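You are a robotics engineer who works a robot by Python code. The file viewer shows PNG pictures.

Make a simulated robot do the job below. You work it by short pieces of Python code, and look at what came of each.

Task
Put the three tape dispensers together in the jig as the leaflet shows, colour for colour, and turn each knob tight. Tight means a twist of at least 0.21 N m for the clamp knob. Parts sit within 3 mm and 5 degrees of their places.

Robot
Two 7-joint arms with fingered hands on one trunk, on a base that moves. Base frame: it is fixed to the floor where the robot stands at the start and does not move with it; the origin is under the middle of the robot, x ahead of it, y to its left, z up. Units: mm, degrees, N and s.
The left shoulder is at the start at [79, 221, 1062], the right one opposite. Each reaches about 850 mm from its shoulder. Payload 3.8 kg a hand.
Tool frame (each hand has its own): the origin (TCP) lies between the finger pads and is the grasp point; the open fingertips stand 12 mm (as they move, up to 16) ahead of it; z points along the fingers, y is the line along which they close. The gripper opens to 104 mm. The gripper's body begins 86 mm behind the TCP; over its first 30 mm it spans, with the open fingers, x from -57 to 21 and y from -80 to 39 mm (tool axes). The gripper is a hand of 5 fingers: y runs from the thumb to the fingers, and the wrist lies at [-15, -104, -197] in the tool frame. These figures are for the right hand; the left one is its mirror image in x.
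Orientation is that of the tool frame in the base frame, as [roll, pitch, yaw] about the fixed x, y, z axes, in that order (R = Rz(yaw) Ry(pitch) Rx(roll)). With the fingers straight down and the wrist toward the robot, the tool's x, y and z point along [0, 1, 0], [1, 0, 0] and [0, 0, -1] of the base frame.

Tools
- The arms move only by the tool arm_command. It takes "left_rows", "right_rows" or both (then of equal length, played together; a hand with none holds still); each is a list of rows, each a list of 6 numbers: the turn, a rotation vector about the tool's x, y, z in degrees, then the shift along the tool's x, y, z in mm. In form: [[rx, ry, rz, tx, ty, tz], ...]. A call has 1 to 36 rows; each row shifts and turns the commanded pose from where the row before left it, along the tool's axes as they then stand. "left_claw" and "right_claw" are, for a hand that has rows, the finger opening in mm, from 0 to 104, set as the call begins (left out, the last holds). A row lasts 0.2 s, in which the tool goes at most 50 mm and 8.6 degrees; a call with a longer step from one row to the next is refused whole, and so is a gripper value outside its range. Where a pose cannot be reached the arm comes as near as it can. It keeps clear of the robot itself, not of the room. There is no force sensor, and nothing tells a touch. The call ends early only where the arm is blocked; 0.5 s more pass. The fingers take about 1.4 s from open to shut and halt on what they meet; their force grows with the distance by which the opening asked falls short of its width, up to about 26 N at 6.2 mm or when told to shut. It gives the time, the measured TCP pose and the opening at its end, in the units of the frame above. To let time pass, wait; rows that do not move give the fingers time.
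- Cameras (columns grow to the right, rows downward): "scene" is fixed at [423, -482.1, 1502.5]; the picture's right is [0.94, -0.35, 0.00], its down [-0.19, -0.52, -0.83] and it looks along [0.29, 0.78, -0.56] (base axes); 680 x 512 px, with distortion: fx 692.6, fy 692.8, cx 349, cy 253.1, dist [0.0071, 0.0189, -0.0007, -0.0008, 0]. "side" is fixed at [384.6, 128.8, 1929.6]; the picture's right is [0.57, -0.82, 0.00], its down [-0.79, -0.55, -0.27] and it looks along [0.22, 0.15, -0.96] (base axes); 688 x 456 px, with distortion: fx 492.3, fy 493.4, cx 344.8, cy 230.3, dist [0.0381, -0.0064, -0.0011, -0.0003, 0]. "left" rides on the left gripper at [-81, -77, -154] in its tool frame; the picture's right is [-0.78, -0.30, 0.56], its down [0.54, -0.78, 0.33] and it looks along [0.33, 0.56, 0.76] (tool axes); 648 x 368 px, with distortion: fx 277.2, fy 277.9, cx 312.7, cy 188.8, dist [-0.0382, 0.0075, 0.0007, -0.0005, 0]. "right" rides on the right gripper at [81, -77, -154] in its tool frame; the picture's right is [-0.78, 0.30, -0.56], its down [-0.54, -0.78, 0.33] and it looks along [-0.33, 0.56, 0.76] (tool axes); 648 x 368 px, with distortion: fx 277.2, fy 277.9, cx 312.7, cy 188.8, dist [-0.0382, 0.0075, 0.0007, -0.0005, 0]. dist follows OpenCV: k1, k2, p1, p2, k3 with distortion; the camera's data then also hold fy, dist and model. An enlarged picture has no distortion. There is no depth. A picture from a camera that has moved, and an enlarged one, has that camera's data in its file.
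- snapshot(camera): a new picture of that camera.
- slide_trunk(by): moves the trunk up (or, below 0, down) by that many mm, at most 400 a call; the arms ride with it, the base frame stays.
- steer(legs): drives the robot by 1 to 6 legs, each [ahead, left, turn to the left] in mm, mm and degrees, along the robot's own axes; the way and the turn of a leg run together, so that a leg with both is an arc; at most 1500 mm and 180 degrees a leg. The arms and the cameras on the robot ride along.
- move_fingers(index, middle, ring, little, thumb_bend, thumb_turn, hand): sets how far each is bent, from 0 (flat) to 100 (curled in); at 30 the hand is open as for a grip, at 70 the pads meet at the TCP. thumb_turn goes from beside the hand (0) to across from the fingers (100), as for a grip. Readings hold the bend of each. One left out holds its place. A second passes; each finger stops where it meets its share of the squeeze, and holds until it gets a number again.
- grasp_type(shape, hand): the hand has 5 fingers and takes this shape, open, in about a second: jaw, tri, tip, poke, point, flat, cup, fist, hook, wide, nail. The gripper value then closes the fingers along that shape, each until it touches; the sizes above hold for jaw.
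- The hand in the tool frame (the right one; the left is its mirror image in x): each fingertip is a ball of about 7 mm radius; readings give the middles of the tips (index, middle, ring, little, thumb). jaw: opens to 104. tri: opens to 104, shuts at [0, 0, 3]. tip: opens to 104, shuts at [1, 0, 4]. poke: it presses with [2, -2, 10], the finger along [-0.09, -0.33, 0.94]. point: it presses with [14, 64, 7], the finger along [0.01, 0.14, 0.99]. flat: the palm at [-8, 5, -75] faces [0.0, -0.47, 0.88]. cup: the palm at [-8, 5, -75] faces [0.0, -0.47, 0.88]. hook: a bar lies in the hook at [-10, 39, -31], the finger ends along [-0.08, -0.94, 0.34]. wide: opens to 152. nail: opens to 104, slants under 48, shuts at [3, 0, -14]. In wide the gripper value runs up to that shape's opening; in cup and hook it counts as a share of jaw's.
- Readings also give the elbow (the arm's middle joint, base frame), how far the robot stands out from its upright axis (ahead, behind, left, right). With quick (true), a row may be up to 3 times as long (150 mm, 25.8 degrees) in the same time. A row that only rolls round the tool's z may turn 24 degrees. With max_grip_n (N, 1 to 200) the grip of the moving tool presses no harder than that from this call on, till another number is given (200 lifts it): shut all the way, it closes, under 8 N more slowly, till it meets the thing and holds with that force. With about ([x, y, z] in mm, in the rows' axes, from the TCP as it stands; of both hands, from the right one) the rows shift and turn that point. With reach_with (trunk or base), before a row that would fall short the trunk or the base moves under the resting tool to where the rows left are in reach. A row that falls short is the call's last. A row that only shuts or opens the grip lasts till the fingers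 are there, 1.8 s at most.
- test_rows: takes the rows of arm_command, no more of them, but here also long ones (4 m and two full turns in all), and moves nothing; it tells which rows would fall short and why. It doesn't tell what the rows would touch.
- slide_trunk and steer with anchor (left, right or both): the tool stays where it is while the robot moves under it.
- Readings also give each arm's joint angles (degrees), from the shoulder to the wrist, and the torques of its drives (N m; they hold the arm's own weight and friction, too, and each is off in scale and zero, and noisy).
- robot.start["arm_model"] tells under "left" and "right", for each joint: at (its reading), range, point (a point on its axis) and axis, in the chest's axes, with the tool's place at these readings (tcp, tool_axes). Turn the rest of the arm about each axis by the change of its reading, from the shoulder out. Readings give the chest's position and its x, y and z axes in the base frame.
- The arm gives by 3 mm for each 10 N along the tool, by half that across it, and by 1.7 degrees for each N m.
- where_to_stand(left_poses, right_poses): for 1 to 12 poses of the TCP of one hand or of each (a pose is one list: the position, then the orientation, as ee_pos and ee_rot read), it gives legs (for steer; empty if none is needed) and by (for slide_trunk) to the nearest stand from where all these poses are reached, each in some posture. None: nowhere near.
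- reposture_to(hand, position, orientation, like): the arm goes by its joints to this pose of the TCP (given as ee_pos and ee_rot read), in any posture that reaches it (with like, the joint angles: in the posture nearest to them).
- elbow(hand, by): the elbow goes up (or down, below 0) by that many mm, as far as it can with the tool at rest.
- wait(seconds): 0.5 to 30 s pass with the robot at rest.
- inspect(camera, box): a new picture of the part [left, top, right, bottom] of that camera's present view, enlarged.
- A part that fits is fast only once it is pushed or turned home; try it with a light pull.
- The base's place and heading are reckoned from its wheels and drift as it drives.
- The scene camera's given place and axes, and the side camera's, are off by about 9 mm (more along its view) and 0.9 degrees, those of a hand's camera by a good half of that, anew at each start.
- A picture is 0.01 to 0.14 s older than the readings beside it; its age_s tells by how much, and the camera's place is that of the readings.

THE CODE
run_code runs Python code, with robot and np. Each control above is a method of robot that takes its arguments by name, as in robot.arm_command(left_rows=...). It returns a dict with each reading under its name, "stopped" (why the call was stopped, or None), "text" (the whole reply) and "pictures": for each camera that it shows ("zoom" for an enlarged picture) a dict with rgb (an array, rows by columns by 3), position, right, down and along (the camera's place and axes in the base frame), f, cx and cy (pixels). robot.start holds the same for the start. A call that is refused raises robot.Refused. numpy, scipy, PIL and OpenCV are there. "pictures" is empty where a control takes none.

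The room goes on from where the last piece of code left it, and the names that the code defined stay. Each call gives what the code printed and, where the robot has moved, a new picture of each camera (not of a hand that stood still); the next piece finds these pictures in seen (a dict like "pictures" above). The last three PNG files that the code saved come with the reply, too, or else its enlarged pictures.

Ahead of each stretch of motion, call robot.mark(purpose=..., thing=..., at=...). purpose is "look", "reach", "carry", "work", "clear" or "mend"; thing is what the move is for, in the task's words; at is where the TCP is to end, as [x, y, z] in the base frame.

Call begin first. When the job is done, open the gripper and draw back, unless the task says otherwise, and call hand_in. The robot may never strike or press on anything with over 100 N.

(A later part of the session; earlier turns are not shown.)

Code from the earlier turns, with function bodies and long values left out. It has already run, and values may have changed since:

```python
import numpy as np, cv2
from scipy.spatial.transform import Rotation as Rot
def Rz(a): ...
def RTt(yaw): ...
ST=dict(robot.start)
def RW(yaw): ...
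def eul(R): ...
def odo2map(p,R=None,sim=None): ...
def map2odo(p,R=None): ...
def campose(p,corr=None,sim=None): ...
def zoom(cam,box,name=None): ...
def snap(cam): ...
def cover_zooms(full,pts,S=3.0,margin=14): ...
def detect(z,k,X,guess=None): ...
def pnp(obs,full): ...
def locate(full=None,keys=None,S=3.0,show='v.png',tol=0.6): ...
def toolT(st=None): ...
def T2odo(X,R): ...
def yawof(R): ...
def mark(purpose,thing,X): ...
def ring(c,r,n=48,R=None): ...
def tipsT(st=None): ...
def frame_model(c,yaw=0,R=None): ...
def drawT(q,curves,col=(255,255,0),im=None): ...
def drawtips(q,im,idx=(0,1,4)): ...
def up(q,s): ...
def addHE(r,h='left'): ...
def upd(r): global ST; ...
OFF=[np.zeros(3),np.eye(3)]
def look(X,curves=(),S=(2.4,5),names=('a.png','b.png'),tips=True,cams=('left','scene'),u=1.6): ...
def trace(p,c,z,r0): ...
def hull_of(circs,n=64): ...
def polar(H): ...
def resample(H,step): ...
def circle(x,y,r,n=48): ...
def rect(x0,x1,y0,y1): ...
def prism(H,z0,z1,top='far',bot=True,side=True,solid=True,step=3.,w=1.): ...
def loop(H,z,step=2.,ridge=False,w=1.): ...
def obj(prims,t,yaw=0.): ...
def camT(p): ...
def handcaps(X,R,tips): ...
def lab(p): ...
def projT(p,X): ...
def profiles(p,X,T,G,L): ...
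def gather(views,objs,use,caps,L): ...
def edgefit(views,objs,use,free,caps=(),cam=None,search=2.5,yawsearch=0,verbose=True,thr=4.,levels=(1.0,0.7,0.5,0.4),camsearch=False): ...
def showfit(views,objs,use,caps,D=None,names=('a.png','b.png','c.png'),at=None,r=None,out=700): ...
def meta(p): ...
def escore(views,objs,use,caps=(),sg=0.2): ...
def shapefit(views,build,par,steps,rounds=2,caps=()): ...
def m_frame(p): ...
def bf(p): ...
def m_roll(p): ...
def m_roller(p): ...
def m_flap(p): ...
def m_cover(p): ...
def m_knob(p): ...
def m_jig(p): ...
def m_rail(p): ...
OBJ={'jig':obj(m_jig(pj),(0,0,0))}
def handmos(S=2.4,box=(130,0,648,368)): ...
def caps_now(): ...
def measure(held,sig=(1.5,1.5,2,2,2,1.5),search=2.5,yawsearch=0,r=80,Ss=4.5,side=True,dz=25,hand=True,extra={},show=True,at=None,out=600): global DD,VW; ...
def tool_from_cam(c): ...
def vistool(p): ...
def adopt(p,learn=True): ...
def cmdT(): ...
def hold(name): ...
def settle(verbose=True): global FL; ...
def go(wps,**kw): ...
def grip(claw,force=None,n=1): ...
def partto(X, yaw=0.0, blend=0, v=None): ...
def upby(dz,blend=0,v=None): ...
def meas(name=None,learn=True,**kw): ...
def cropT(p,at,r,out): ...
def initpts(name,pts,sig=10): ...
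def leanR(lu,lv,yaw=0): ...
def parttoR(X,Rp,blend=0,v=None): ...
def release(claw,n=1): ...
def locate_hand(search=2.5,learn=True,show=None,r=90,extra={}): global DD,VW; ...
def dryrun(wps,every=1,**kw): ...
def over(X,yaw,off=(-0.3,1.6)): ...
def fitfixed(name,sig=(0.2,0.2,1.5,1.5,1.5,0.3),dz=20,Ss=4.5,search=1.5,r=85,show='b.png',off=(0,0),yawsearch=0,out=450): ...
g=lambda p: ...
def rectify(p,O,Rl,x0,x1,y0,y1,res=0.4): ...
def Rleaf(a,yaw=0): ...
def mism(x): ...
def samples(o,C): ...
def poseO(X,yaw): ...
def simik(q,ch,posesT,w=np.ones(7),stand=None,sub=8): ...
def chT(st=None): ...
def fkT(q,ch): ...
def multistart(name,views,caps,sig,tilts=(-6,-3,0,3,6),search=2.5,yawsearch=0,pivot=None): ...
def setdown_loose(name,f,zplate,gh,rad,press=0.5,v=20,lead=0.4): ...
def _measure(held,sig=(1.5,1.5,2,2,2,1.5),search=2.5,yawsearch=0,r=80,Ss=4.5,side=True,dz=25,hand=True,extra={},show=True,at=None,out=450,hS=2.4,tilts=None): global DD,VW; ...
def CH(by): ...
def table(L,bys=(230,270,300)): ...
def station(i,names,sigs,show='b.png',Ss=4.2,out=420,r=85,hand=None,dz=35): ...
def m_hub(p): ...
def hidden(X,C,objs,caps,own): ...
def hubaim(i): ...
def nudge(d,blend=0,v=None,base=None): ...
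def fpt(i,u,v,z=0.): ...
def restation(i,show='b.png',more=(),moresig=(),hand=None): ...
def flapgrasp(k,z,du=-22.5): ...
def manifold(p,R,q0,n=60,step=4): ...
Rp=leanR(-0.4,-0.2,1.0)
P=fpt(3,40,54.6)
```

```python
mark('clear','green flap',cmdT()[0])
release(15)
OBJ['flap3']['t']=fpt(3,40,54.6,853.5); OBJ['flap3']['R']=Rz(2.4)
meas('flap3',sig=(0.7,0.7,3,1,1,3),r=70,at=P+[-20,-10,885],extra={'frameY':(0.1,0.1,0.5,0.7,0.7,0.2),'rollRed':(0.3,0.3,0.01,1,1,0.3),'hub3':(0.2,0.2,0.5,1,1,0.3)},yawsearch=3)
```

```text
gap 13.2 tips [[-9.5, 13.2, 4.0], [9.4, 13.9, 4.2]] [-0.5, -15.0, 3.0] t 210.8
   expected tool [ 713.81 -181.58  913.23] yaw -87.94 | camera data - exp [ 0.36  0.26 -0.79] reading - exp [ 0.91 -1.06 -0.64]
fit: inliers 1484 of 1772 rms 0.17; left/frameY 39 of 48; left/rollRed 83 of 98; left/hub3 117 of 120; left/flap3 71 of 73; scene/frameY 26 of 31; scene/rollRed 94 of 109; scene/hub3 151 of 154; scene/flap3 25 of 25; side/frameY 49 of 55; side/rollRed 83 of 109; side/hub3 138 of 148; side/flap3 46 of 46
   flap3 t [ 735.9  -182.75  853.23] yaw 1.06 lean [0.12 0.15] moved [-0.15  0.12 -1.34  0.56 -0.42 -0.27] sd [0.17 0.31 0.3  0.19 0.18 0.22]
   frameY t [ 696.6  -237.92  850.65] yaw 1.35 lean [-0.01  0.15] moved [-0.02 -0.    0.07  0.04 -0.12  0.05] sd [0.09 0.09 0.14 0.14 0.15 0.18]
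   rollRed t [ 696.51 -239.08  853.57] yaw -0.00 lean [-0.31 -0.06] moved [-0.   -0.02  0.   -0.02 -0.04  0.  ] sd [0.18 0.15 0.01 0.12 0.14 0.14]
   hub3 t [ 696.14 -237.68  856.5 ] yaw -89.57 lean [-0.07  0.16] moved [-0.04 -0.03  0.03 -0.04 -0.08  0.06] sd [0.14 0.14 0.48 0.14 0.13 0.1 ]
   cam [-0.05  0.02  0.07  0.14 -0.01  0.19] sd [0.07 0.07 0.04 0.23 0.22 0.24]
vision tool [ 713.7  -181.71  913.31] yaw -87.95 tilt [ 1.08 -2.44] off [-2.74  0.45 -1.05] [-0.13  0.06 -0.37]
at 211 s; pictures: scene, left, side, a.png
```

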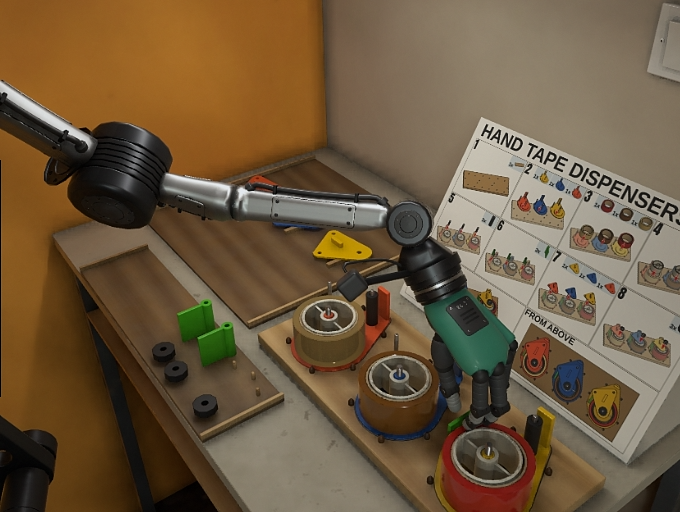

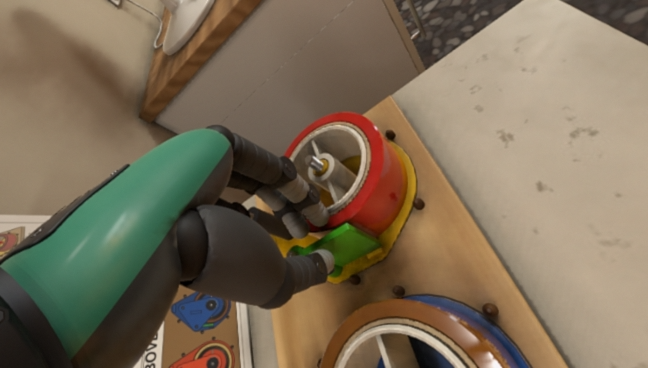

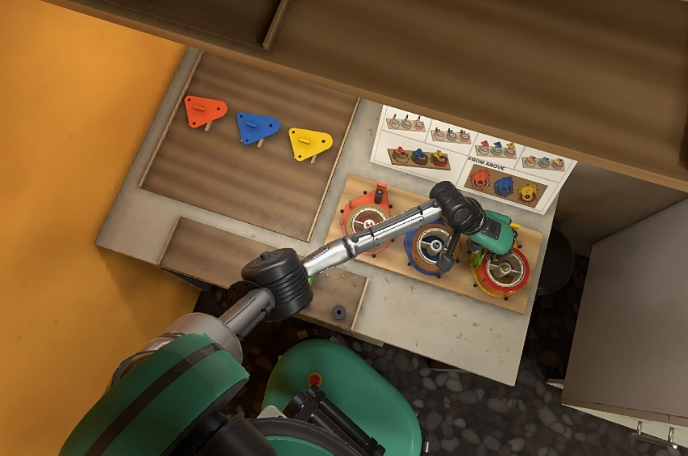

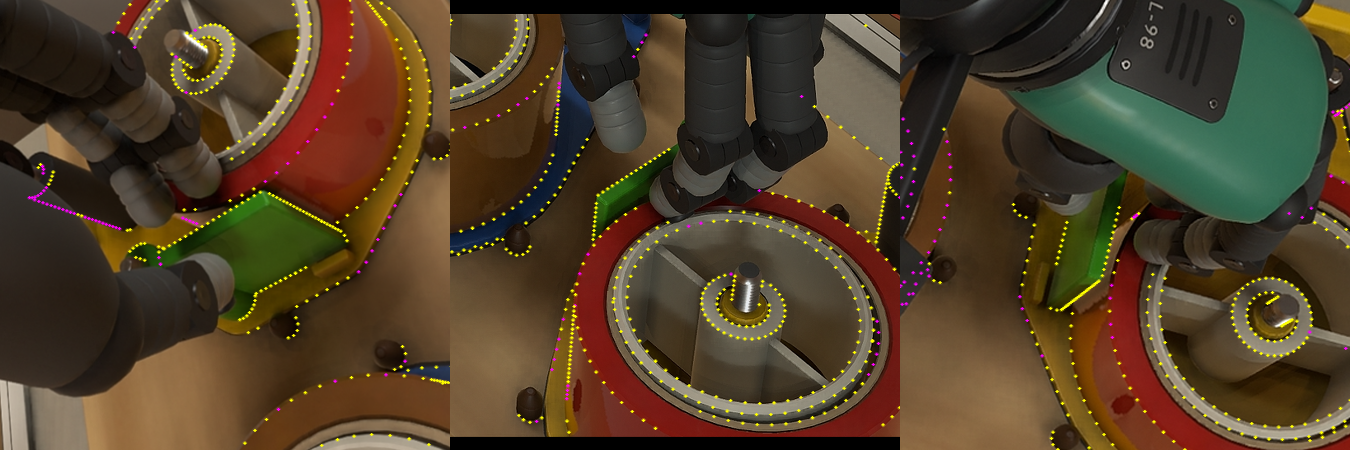

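```python
fitfixed('flap2',sig=(0.2,0.2,1,1,1,0.3),dz=40,r=55,show=None)
G=flapgrasp('flap2',904,-23.5)
mark('reach','green flap',flapgrasp('flap2',884.5,-23.5))
OFF[0]=np.array([-3.6,1.6,-0.8]); OFF[1]=Rot.from_rotvec(np.radians([-0.2,0.0,-0.15])).as_matrix()
wps=[upby(34,18),(G+[14,-28,42],-90,28),(G,-89.8,0,80)]
dryrun(wps+[(G-[0,0,20],-90)])
go(wps,claw=26)
meas('flap2',sig=(0.2,0.2,0.5,0.5,0.5,0.3),r=60,at=flapgrasp('flap2',875))
X,R=toolT(); print('grasp pt in tool',R.T@(flapgrasp('flap2',885,-23.5)-X))
restation(3,'b.png',more=['flap3'],moresig=[(0.5,0.5,2,1,1,1)])
```

```text
fit: inliers 160 of 274 rms 0.16; scene/flap2 128 of 131; side/flap2 32 of 143
   flap2 t [582.19 148.29 835.41] yaw 0.35 lean [ 0.15 -0.01] moved [ 0.04  0.02 -0.03 -0.04  0.02 -0.03] sd [0.16 0.15 0.3  0.12 0.19 0.17]
every row is in reach
rows 12 t 213.7 meas-cmd [ 0.12  0.96 -1.51] [ 0.14 -0.11 -0.26] gap 24.4 q [-30.1, 59.1, -1.7, 115.1, 82.1, -50.1, -60.7] elbow [198.7, 534.3, 1215.1]
   elbowT [ 345.  453. 1214.]
   expected tool [558.69 148.14 904.  ] yaw -89.80 | camera data - exp [ 2.99  0.95 -0.14] reading - exp [ 3.39 -1.66 -0.71]
fit: inliers 1503 of 1916 rms 0.19; left/flap2 89 of 91; scene/flap2 82 of 84; side/flap2 40 of 40
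   flap2 t [582.26 148.3  835.39] yaw 0.25 lean [0.15 0.1 ] moved [-0.11  0.   -0.09  0.07  0.02 -0.02] sd [0.14 0.15 0.2  0.1  0.13 0.13]
   cam [-0.02  0.01 -0.    0.03  0.06 -0.09] sd [0.03 0.05 0.01 0.18 0.1  0.16]
vision tool [559.83 148.32 902.83] yaw -89.91 tilt [ 0.19 -0.  ] off [-2.56  2.09 -1.97] [-0.15 -0.18 -0.26]
grasp pt in tool [-1.13  0.12 17.83]
fit: inliers 1310 of 1484 rms 0.17; scene/frameY 70 of 77; scene/rollRed 135 of 153; scene/hub3 149 of 155; scene/rol3 71 of 74; scene/flap3 53 of 55; side/frameY 108 of 114; side/rollRed 107 of 165; side/hub3 165 of 166; side/rol3 100 of 102; side/flap3 115 of 118
   frameY t [ 696.64 -237.81  850.69] yaw 1.30 lean [-0.03  0.15] moved [ 0.   -0.02 -0.05  0.03  0.12  0.04] sd [0.09 0.09 0.11 0.1  0.14 0.18]
   rollRed t [ 696.48 -239.22  853.73] yaw -0.00 lean [-0.3  -0.07] moved [ 0.01  0.01  0.   -0.03 -0.13  0.16] sd [0.14 0.12 0.01 0.11 0.11 0.15]
   hub3 t [ 696.17 -237.65  856.56] yaw -89.56 lean [-0.09  0.14] moved [ 0.02 -0.01  0.01  0.02  0.03  0.06] sd [0.16 0.15 0.48 0.15 0.14 0.11]
   rol3 t [ 772.71 -236.37  853.59] yaw -25.01 lean [0.2  0.07] moved [-0.06  0.01  0.    0.63  0.2  -0.03] sd [0.17 0.2  0.01 0.13 0.1  0.18]
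   flap3 t [ 735.71 -182.7   853.28] yaw 1.08 lean [0.22 0.09] moved [ 0.06  0.09  0.02 -0.2   0.05  0.05] sd [0.15 0.25 0.18 0.16 0.12 0.2 ]
at 214 s; pictures: scene, left, side, a.png, b.png
```

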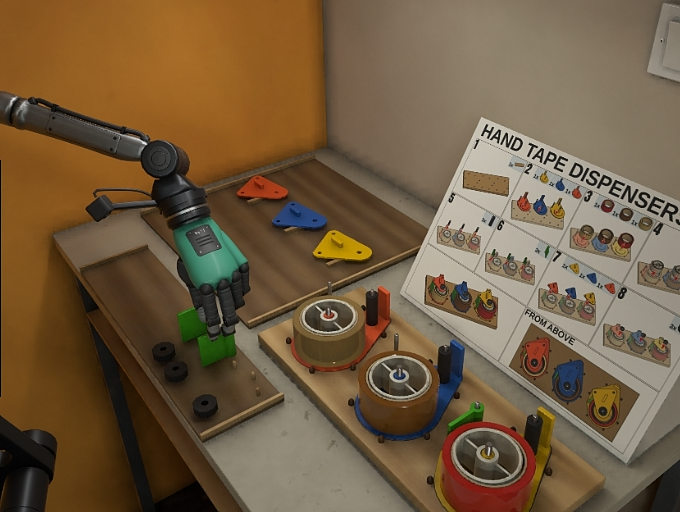

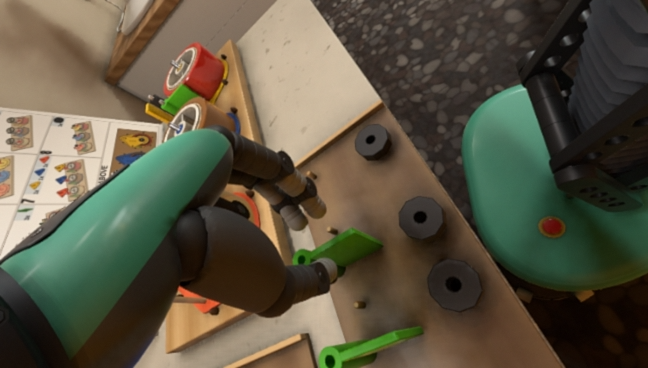

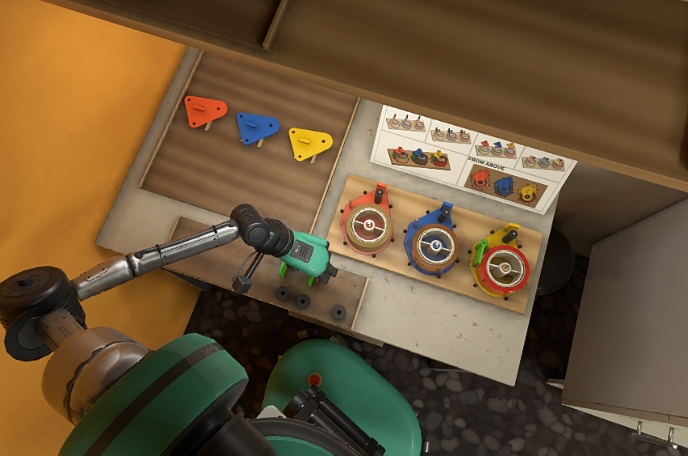

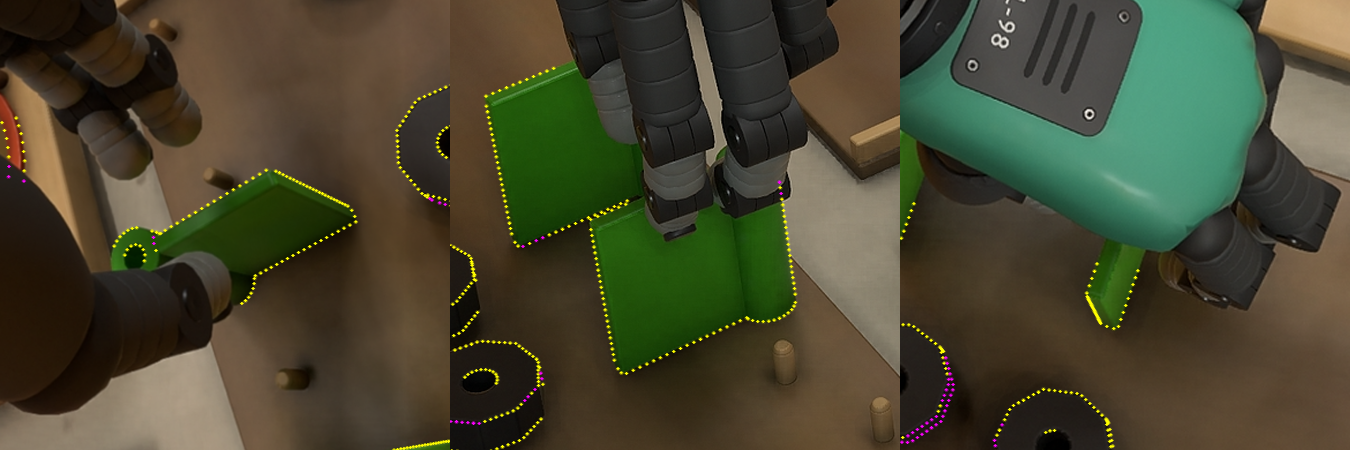

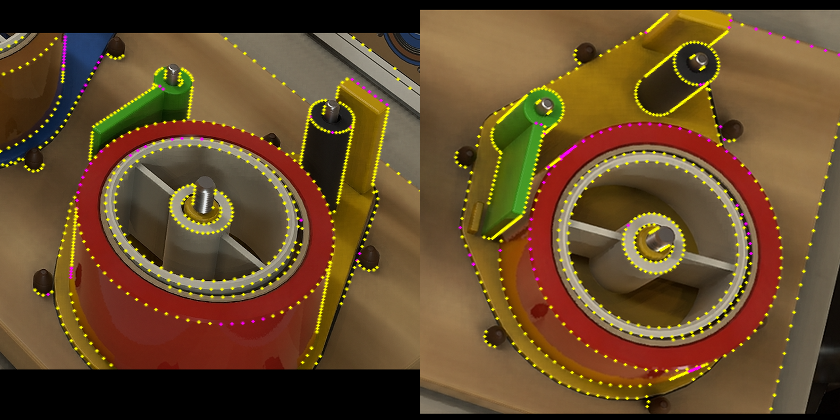

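```python
G=flapgrasp('flap2',884.5,-23.8)
go([(G+[0,0.2,0],-89.8,0,55)],claw=20)
grip(0,10)
meas('flap2',sig=(2.5,2.5,2.5,1.5,1.5,0.7),r=60,at=flapgrasp('flap2',870),tilts=(-2,0,2)); hold('flap2')
```

```text
rows 2 t 214.6 meas-cmd [-1.15  1.57 -0.48] [ 0.32 -0.35 -0.47] gap 20.8 q [-28.4, 57.4, -4.5, 112.6, 81.2, -49.4, -62.6] elbow [196.2, 531.9, 1206.2]
   elbowT [ 342.  452. 1205.]
   expected tool [558.46 148.4  884.5 ] yaw -89.80 | camera data - exp [ 0.98 -0.08  0.94] reading - exp [ 1.21 -0.89  1.49]
gap 2.9 tips [[-8.8, 8.9, 4.2], [8.4, 7.6, 3.6]] [-1.1, -7.7, 2.5] t 216.0
   expected tool [558.46 148.4  884.5 ] yaw -89.80 | camera data - exp [0.35 1.18 1.08] reading - exp [ 0.11 -2.13  0.29]
fit: inliers 1501 of 1902 rms 0.18; left/flap2 55 of 63; scene/flap2 77 of 85; side/flap2 35 of 35
   flap2 t [581.53 148.98 835.99] yaw 0.43 lean [ 0.56 -1.86] moved [ 0.12 -0.08 -0.32  0.01 -0.14  0.26] sd [0.22 0.27 0.29 0.12 0.18 0.16]
   cam [-0.02  0.02 -0.    0.07  0.05 -0.09] sd [0.03 0.05 0.01 0.17 0.1  0.16]
vision tool [557.9  148.52 884.89] yaw -89.95 tilt [-0.56 -0.05] off [-3.13  2.05 -1.57] [-0.36  0.34 -0.41]
in hand [24.11 -0.48 48.67]
at 216 s; pictures: scene, left, side, a.png
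```

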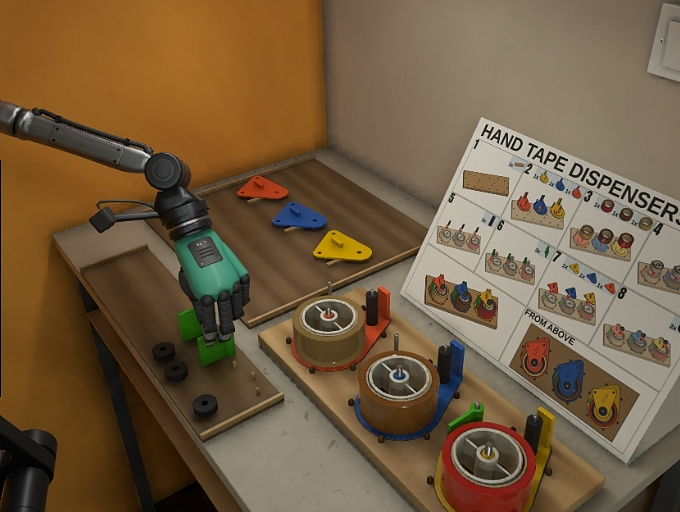

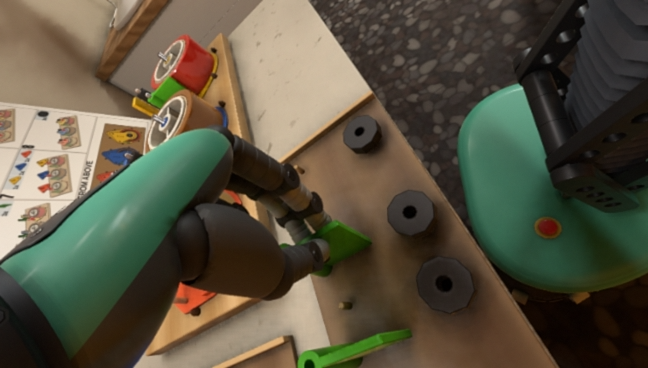

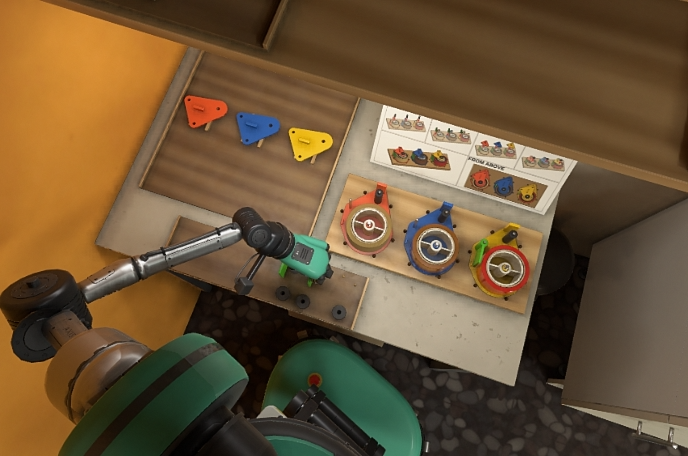

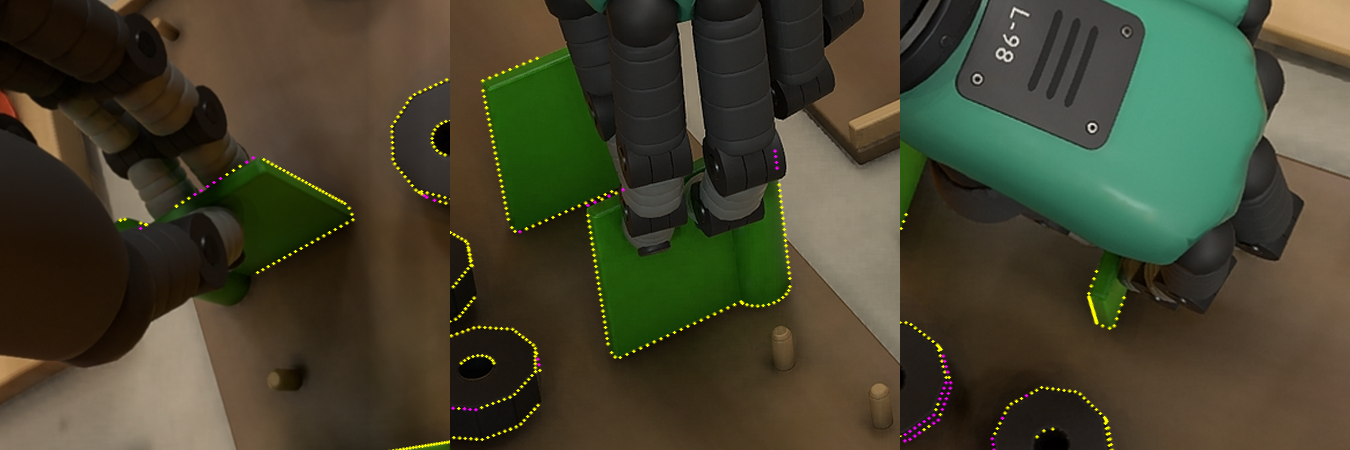

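```python
H=OBJ['flap2']['t'].copy(); P=fpt(2,40,54.6); FY=0.7
mark('carry','green flap',partto([P[0],P[1],866],FY)[0])
OFF[0]=np.array([-2.6,1.2,-1.0]); OFF[1]=Rot.from_rotvec(np.radians([-0.2,0.25,-0.3])).as_matrix()
wps=[upby(55,25),partto([H[0]+25,H[1]-32,934],FY,35),partto([P[0]-10,P[1]+12,936],FY,15),partto([P[0],P[1],918.5],FY,0,60)]
dryrun(wps+[partto([P[0],P[1],866],FY)])
go(wps)
meas(tilts=(-4,-2,0,2,4),sig=(3,3,3,2,2,1.5),r=60,at=P+[-20,0,930],yawsearch=4,extra={'frameB':(0.1,0.1,0.5,0.5,0.5,0.2)})
P=fpt(2,40,54.6); print('aim',P,'err',OBJ['flap2']['t'][:2]-P[:2],ST['left_fingertips'])
```

```text
every row is in reach
rows 10 t 218.5 meas-cmd [ 0.04 -0.1  -0.77] [ 0.09  0.02 -0.13] gap 2.1 q [27.6, 34.9, -30.4, 86.8, 70.4, -68.4, -48.9] elbow [371.9, 421.0, 1151.9]
   elbowT [ 479.  296. 1151.]
   expected tool [713.76 -31.42 967.16] yaw -89.68 | camera data - exp [ 0.21  0.57 -2.5 ] reading - exp [ 2.17 -1.99  0.23]
fit: inliers 2362 of 2750 rms 0.16; left/frameB 86 of 104; left/flap2 57 of 66; scene/frameB 45 of 46; scene/flap2 69 of 71; side/frameB 54 of 66; side/flap2 45 of 45
   flap2 t [738.3  -28.99 917.55] yaw 2.98 lean [ 0.02 -2.  ] moved [-0.01 -0.09  0.06  0.05  0.04  0.02] sd [0.18 0.3  0.24 0.14 0.15 0.19]
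   frameB t [697.63 -86.77 850.44] yaw -0.36 lean [-0.02  0.06] moved [-0.   -0.01 -0.13 -0.02  0.1   0.01] sd [0.09 0.09 0.11 0.11 0.11 0.18]
   cam [-0.02 -0.01 -0.01 -0.    0.07 -0.1 ] sd [0.03 0.04 0.02 0.17 0.12 0.19]
vision tool [714.02 -30.62 966.81] yaw -89.52 tilt [ 0.16 -1.96] off [-2.57  2.04 -1.35] [-0.21  0.1  -0.14]
in hand [24.18 -3.12 49.24]
aim [737.98 -32.42   0.  ] err [0.33 3.43] [[-8.0, 8.1, 3.5], [8.2, 6.8, 3.9], [25.3, -5.1, -65.4], [36.7, -6.4, -69.6], [-0.1, -7.7, 3.7]]
at 218 s; pictures: scene, left, side, a.png
```

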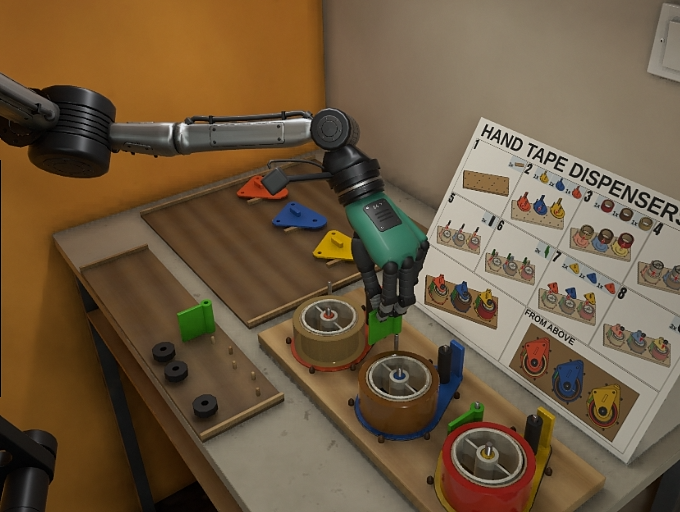

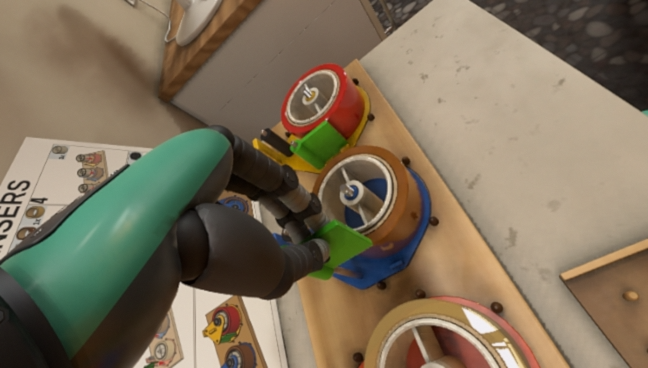

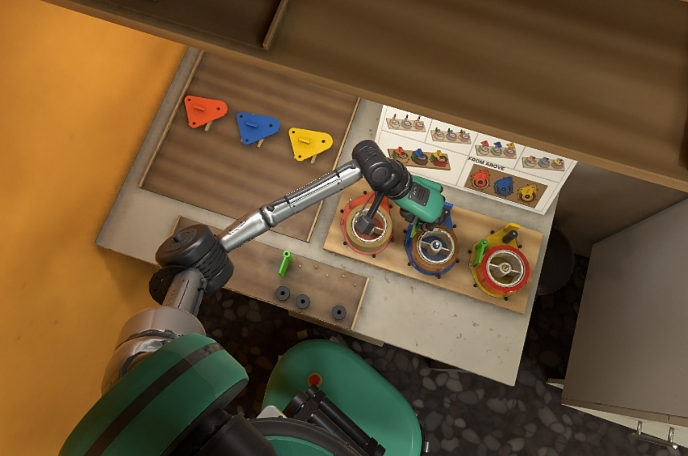

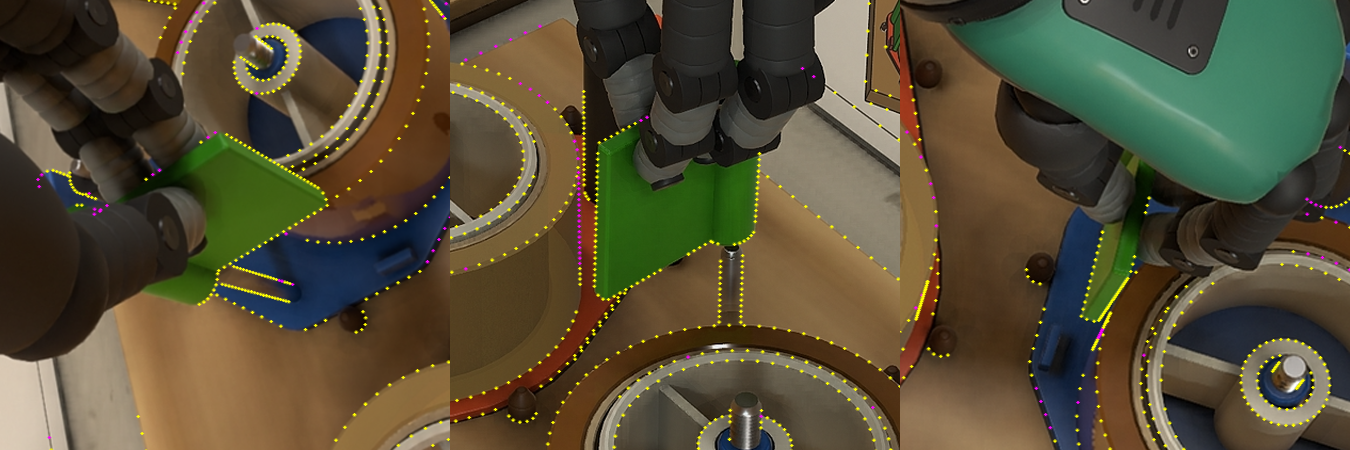

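```python
e=OBJ['flap2']['t'][:2]-P[:2]
go([partto([P[0]+0.1*e[0],P[1]+0.1*e[1],915.2],0.3,0,25)])
meas(sig=(1.5,1.5,2,1.5,1.5,1.5),r=60,at=P+[-20,0,925])
print('aim',P,'err',OBJ['flap2']['t'][:2]-P[:2],ST['left_fingertips'])
```

```text
rows 2 t 219.3 meas-cmd [-3.06  0.7  -1.74] [ 0.03  0.2  -0.26] gap 2.1 q [27.3, 34.6, -29.6, 84.9, 73.8, -68.7, -54.1] elbow [373.5, 421.2, 1148.3]
   elbowT [ 481.  296. 1147.]
   expected tool [713.74 -30.85 964.48] yaw -92.20 | camera data - exp [ 0.34  0.63 -1.57] reading - exp [-0.84 -1.15 -0.39]
fit: inliers 2335 of 2699 rms 0.16; left/flap2 60 of 67; scene/flap2 78 of 80; side/flap2 45 of 45
   flap2 t [737.61 -31.45 914.63] yaw 0.22 lean [ 0.04 -0.05] moved [ 0.05  0.04 -0.08 -0.4   0.63 -0.57] sd [0.18 0.28 0.23 0.14 0.14 0.17]
   cam [-0.02 -0.    0.   -0.02  0.06 -0.08] sd [0.03 0.04 0.02 0.17 0.12 0.2 ]
vision tool [713.45 -30.2  963.85] yaw -92.29 tilt [-0.15 -4.04] off [-3.04  2.59 -1.98] [-0.32  0.2  -0.24]
in hand [24.18 -3.18 49.12]
aim [737.98 -32.42   0.  ] err [-0.37  0.97] [[-8.0, 8.1, 3.5], [8.2, 6.8, 3.9], [25.3, -5.1, -65.4], [36.7, -6.4, -69.6], [-0.1, -7.7, 3.7]]
at 219 s; pictures: scene, side, a.png
```

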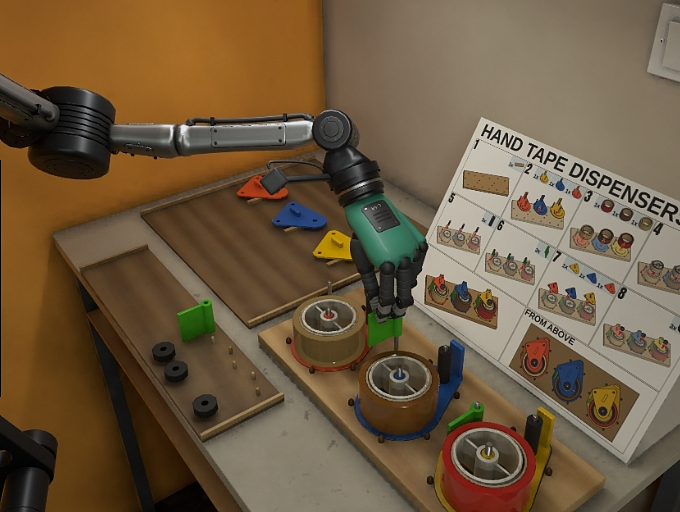

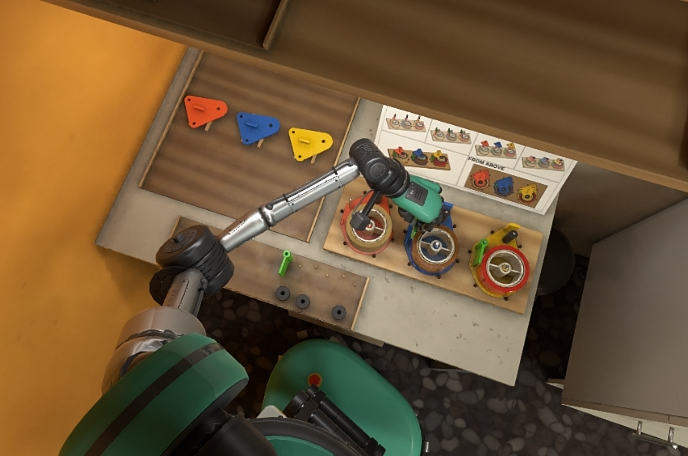

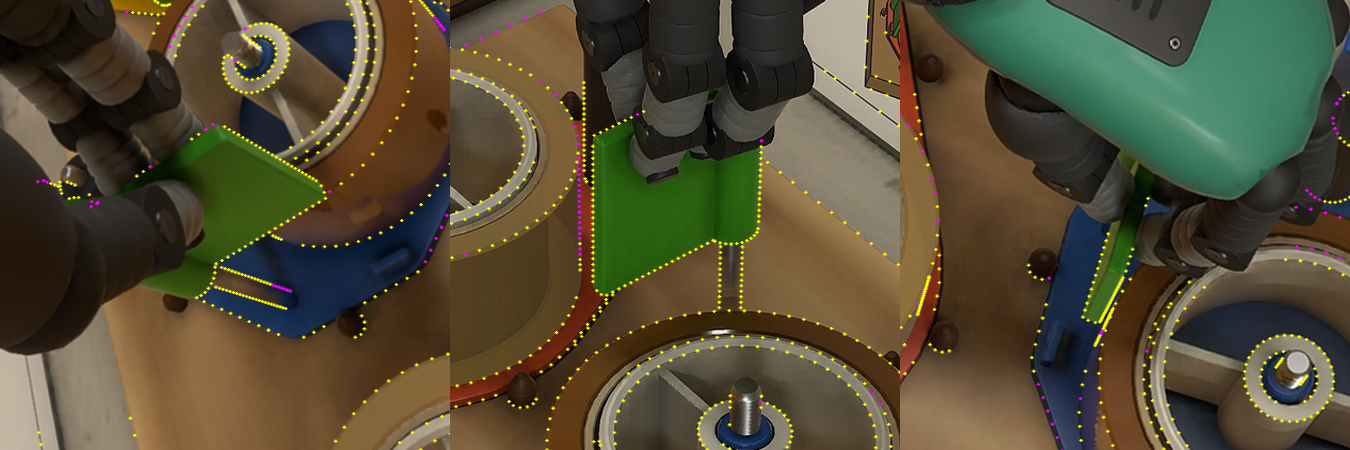

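```python
e=OBJ['flap2']['t'][:2]-P[:2]
go([nudge([-0.6*e[0],-0.9*e[1],-1.0],0,10),nudge([-0.6*e[0],-0.9*e[1],-7.5],0,16)])
meas(sig=(1.5,1.5,2,1.5,1.5,2.5),r=60,at=P+[-20,0,920])
print('aim',P,'err',OBJ['flap2']['t'][:2]-P[:2],ST['left_fingertips'])
```

```text
rows 2 t 220.0 meas-cmd [-1.51  1.48 -1.14] [ 0.03  0.2  -0.26] gap 2.1 q [27.3, 34.0, -29.9, 83.6, 73.7, -68.0, -55.1] elbow [373.6, 415.8, 1145.5]
   elbowT [ 479.  290. 1145.]
   expected tool [713.67 -31.07 956.35] yaw -92.29 | camera data - exp [ 1.38  0.12 -0.24] reading - exp [ 1.15 -1.49  0.84]
fit: inliers 2292 of 2642 rms 0.17; left/flap2 54 of 62; scene/flap2 78 of 79; side/flap2 41 of 43
   flap2 t [738.73 -32.27 907.01] yaw 0.94 lean [-0.25  0.13] moved [-0.19 -0.28  0.73  0.9   0.05 -0.12] sd [0.21 0.28 0.25 0.14 0.15 0.17]
   cam [-0.02  0.    0.    0.01  0.07 -0.08] sd [0.03 0.04 0.02 0.17 0.11 0.2 ]
vision tool [714.04 -31.2  956.1 ] yaw -92.24 tilt [-0.18 -4.02] off [-2.64  2.56 -2.22] [-0.32  0.24 -0.18]
in hand [24.74 -3.34 48.97]
aim [737.98 -32.42   0.  ] err [0.76 0.15] [[-8.0, 8.1, 3.5], [9.1, 6.3, 2.8], [25.1, -3.3, -65.7], [36.7, -6.4, -69.6], [-0.1, -7.7, 3.7]]
at 220 s; pictures: scene, left, side, a.png
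```

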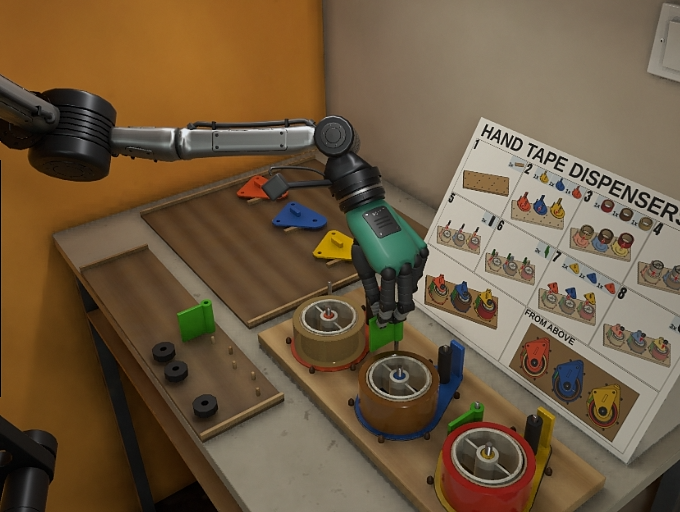

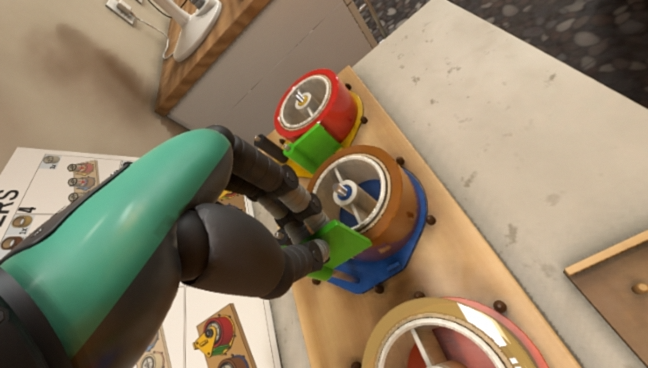

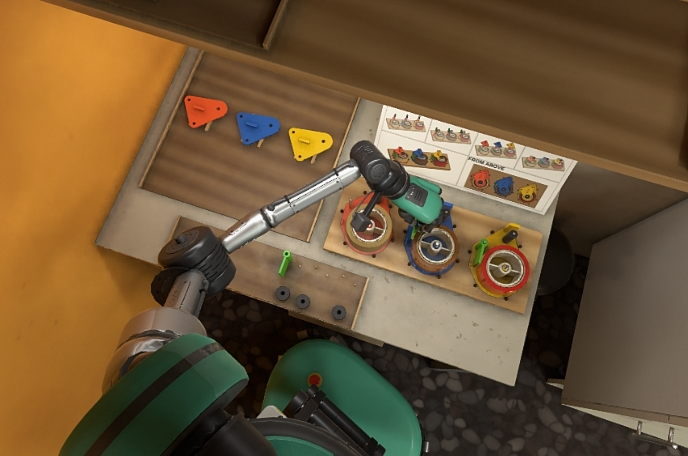

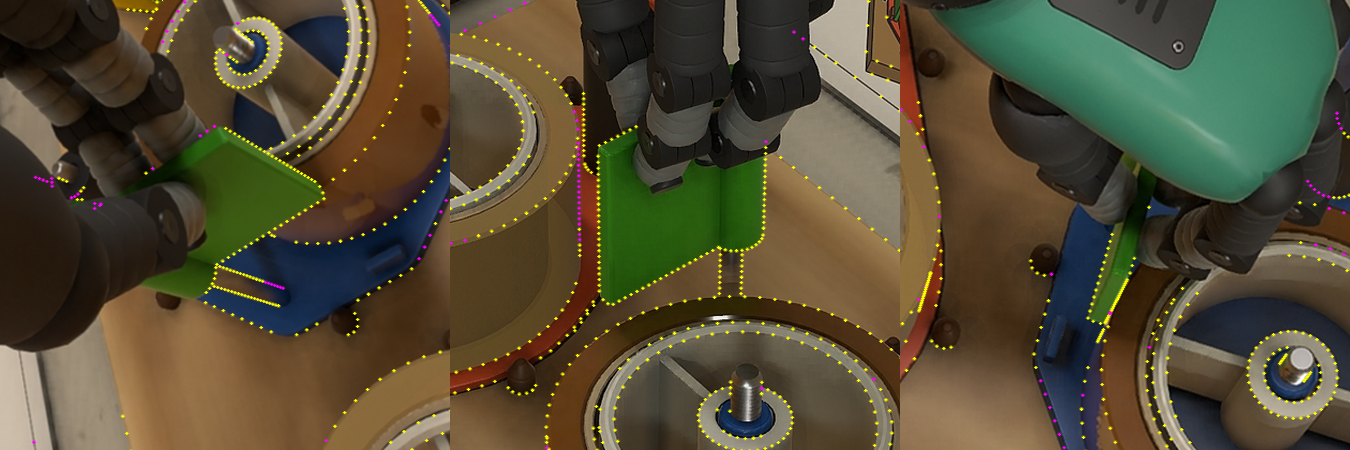

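```python
go([partto([P[0]+0.3,P[1]-0.1,897],0.3,0,30),partto([P[0]+0.3,P[1]-0.3,865.3],0.3,0,42)])
meas(sig=(1.5,1.5,3,1.5,1.5,2.5),r=70,at=P+[-20,-10,890],extra={'frameB':(0.1,0.1,0.5,0.7,0.7,0.2),'rollBrown':(0.3,0.3,0.01,1,1,0.3),'hub2':(0.2,0.2,0.5,1,1,0.3)},yawsearch=3)
P=fpt(2,40,54.6); print('aim',P,'err',OBJ['flap2']['t'][:2]-P[:2],ST['left_fingertips'])
```

```text
rows 3 t 221.0 meas-cmd [-1.67  0.52 -1.44] [-0.05  0.02 -0.11] gap 2.1 q [26.3, 31.5, -30.9, 77.5, 73.7, -64.9, -60.8] elbow [371.7, 406.0, 1140.6]
   elbowT [ 475.  282. 1140.]
   expected tool [713.81 -31.49 914.5 ] yaw -92.86 | camera data - exp [-0.88  0.4   0.14] reading - exp [ 0.35 -2.23  0.78]
fit: inliers 2103 of 2501 rms 0.18; left/frameB 29 of 42; left/rollBrown 97 of 103; left/hub2 108 of 116; left/flap2 58 of 61; scene/frameB 50 of 55; scene/rollBrown 92 of 128; scene/hub2 128 of 134; scene/flap2 23 of 24; side/frameB 73 of 86; side/rollBrown 82 of 119; side/hub2 136 of 147; side/flap2 25 of 29
   flap2 t [738.8  -33.11 866.31] yaw 0.34 lean [-1.57  0.59] moved [-0.6  -1.56  0.03  0.52 -0.39  1.01] sd [0.25 0.33 0.4  0.19 0.27 0.28]
   frameB t [697.77 -87.08 850.45] yaw -0.51 lean [-0.02  0.07] moved [-0.01  0.   -0.15  0.14 -0.32  0.  ] sd [0.09 0.09 0.13 0.13 0.16 0.18]
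   rollBrown t [696.59 -87.03 853.59] yaw 0.00 lean [-0.14  0.46] moved [ 0.06 -0.02  0.    0.06 -0.21  0.01] sd [0.14 0.14 0.01 0.12 0.11 0.11]
   hub2 t [697.28 -87.41 856.3 ] yaw -90.43 lean [0.02 0.02] moved [-0.06 -0.02  0.02  0.04 -0.3   0.15] sd [0.13 0.15 0.48 0.14 0.12 0.08]
   cam [-0.04 -0.    0.    0.01  0.1  -0.29] sd [0.04 0.05 0.02 0.18 0.1  0.22]
vision tool [712.93 -31.36 915.66] yaw -92.76 tilt [-0.26 -3.88] off [-3.53  2.44 -1.07] [-0.26  0.05 -0.07]
in hand [25.99 -2.85 49.23]
aim [738.26 -32.84   0.  ] err [ 0.54 -0.26] [[-8.0, 8.1, 3.5], [9.1, 6.3, 2.8], [25.1, -3.3, -65.7], [36.7, -6.4, -69.6], [-0.1, -7.7, 3.7]]
at 221 s; pictures: scene, left, side, a.png
```

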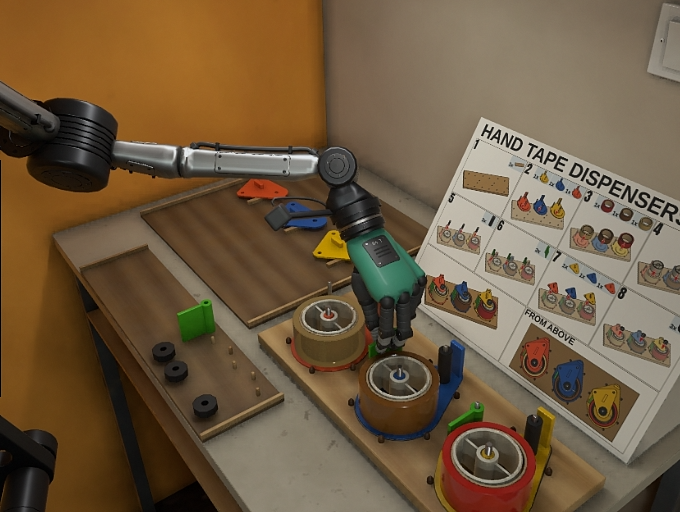

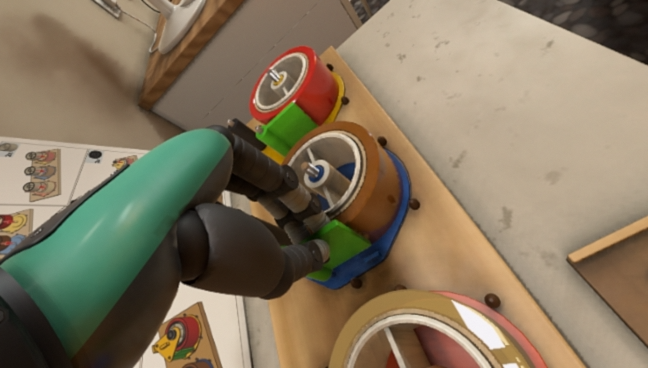

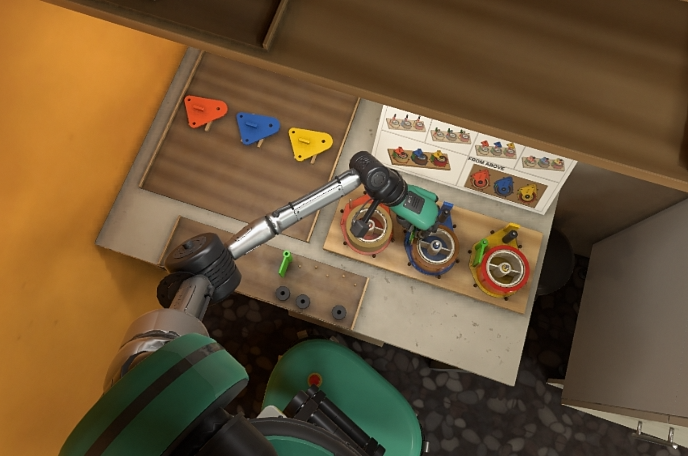

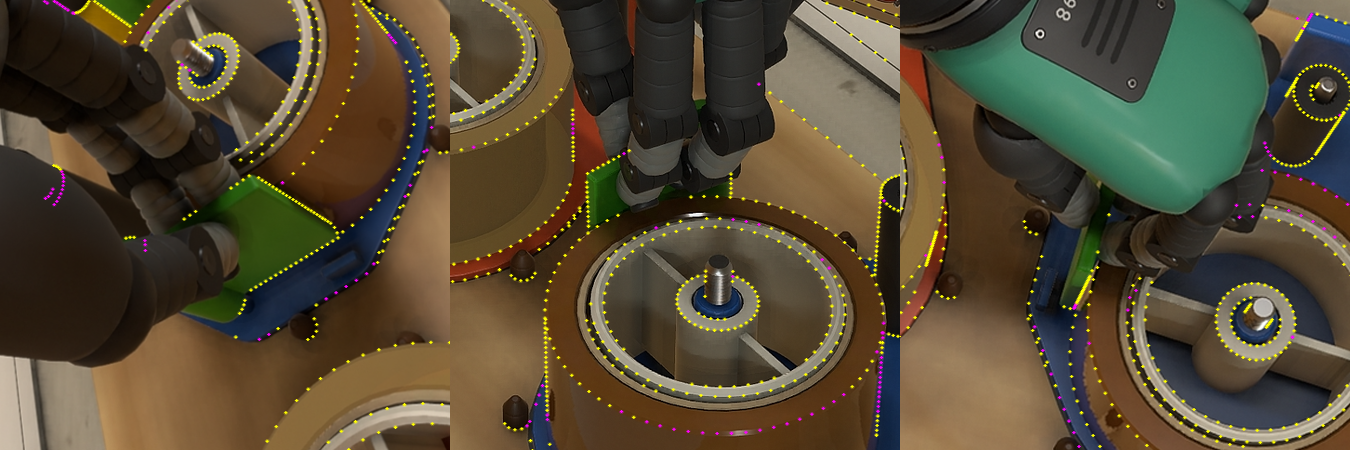

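```python
mark('clear','green flap',cmdT()[0])
release(15)
OBJ['flap2']['t']=fpt(2,40,54.6,853.4); OBJ['flap2']['R']=Rz(0)
meas('flap2',sig=(0.7,0.7,3,1,1,3),r=70,at=P+[-20,-10,885],extra={'frameB':(0.1,0.1,0.5,0.7,0.7,0.2)},yawsearch=3)
fitfixed('flap1',sig=(0.2,0.2,1,1,1,0.3),dz=40,r=55,show=None)
G=flapgrasp('flap1',904,-23.8)
wps=[upby(34,18),(G+[18,-26,42],-90,28),(G,-89.8,0,80)]
dryrun(wps+[(G-[0,0,20],-90),(G+[0,0,60],-90),(fpt(1,17,54.6,985),-92),(fpt(1,17,54.6,914),-92)])
res=simik(ST['left_joint angles'],chT(),[(w[0],RTt(w[1]) if np.ndim(w[1])==0 else w[1]) for w in wps+[(G-[0,0,20],-90),(G+[0,0,60],-90),(fpt(1,17,54.6,985),-92),(fpt(1,17,54.6,914),-92)]])
for r in res: print(np.round(r[0]),np.round(r[1]),'err %.1f margin %.0f'%(r[2],r[3]))
```

```text
gap 15.3 tips [[-8.8, 15.2, 3.8], [9.2, 15.5, 4.3]] [-0.7, -15.2, 2.9] t 222.5
   expected tool [712.93 -31.36 915.66] yaw -92.76 | camera data - exp [-0.07  0.22 -1.21] reading - exp [ 1.21 -2.46 -0.47]
fit: inliers 2135 of 2517 rms 0.18; left/frameB 25 of 42; left/flap2 73 of 73; scene/frameB 55 of 61; scene/flap2 12 of 12; side/frameB 76 of 86; side/flap2 25 of 27
   flap2 t [737.9  -32.55 852.98] yaw 0.31 lean [-0.05  0.39] moved [-0.39 -0.05  0.31 -0.35  0.29 -0.42] sd [0.19 0.29 0.33 0.16 0.22 0.27]
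   frameB t [697.74 -87.17 850.46] yaw -0.47 lean [-0.02  0.09] moved [-0.02  0.    0.05 -0.03 -0.08  0.01] sd [0.09 0.09 0.13 0.13 0.16 0.18]
   cam [-0.03  0.   -0.    0.02  0.04 -0.13] sd [0.03 0.05 0.02 0.17 0.1  0.19]
vision tool [713.01 -31.53 915.15] yaw -92.75 tilt [-0.23 -3.93] off [-3.4   2.3  -1.58] [-0.3  -0.   -0.06]
fit: inliers 269 of 271 rms 0.13; scene/flap1 129 of 131; side/flap1 140 of 140
   flap1 t [582.39 213.4  835.3 ] yaw 0.19 lean [0.16 0.15] moved [-0.04  0.06  0.02 -0.05  0.02 -0.02] sd [0.12 0.13 0.19 0.1  0.11 0.13]
every row is in reach
[ 27.  34. -30.  83.  74. -68. -57.] [ 477.  292. 1146.] err 0.1 margin 47
[-42.  63.  16. 117.  93. -54. -66.] [ 336.  472. 1246.] err 0.4 margin 24
[-45.  59.  14. 112.  93. -52. -74.] [ 314.  470. 1236.] err 0.1 margin 21
[-41.  58.   9. 109.  93. -51. -77.] [ 318.  465. 1227.] err 0.2 margin 23
[-53.  58.  29. 121.  94. -58. -69.] [ 301.  478. 1253.] err 0.2 margin 13
[ 16.  57. -22.  93.  90. -69. -62.] [ 453.  396. 1203.] err 0.3 margin 15
[ 15.  51. -25.  84.  87. -65. -69.] [ 449.  377. 1178.] err 0.1 margin 46
at 222 s; pictures: scene, left, side, a.png
```

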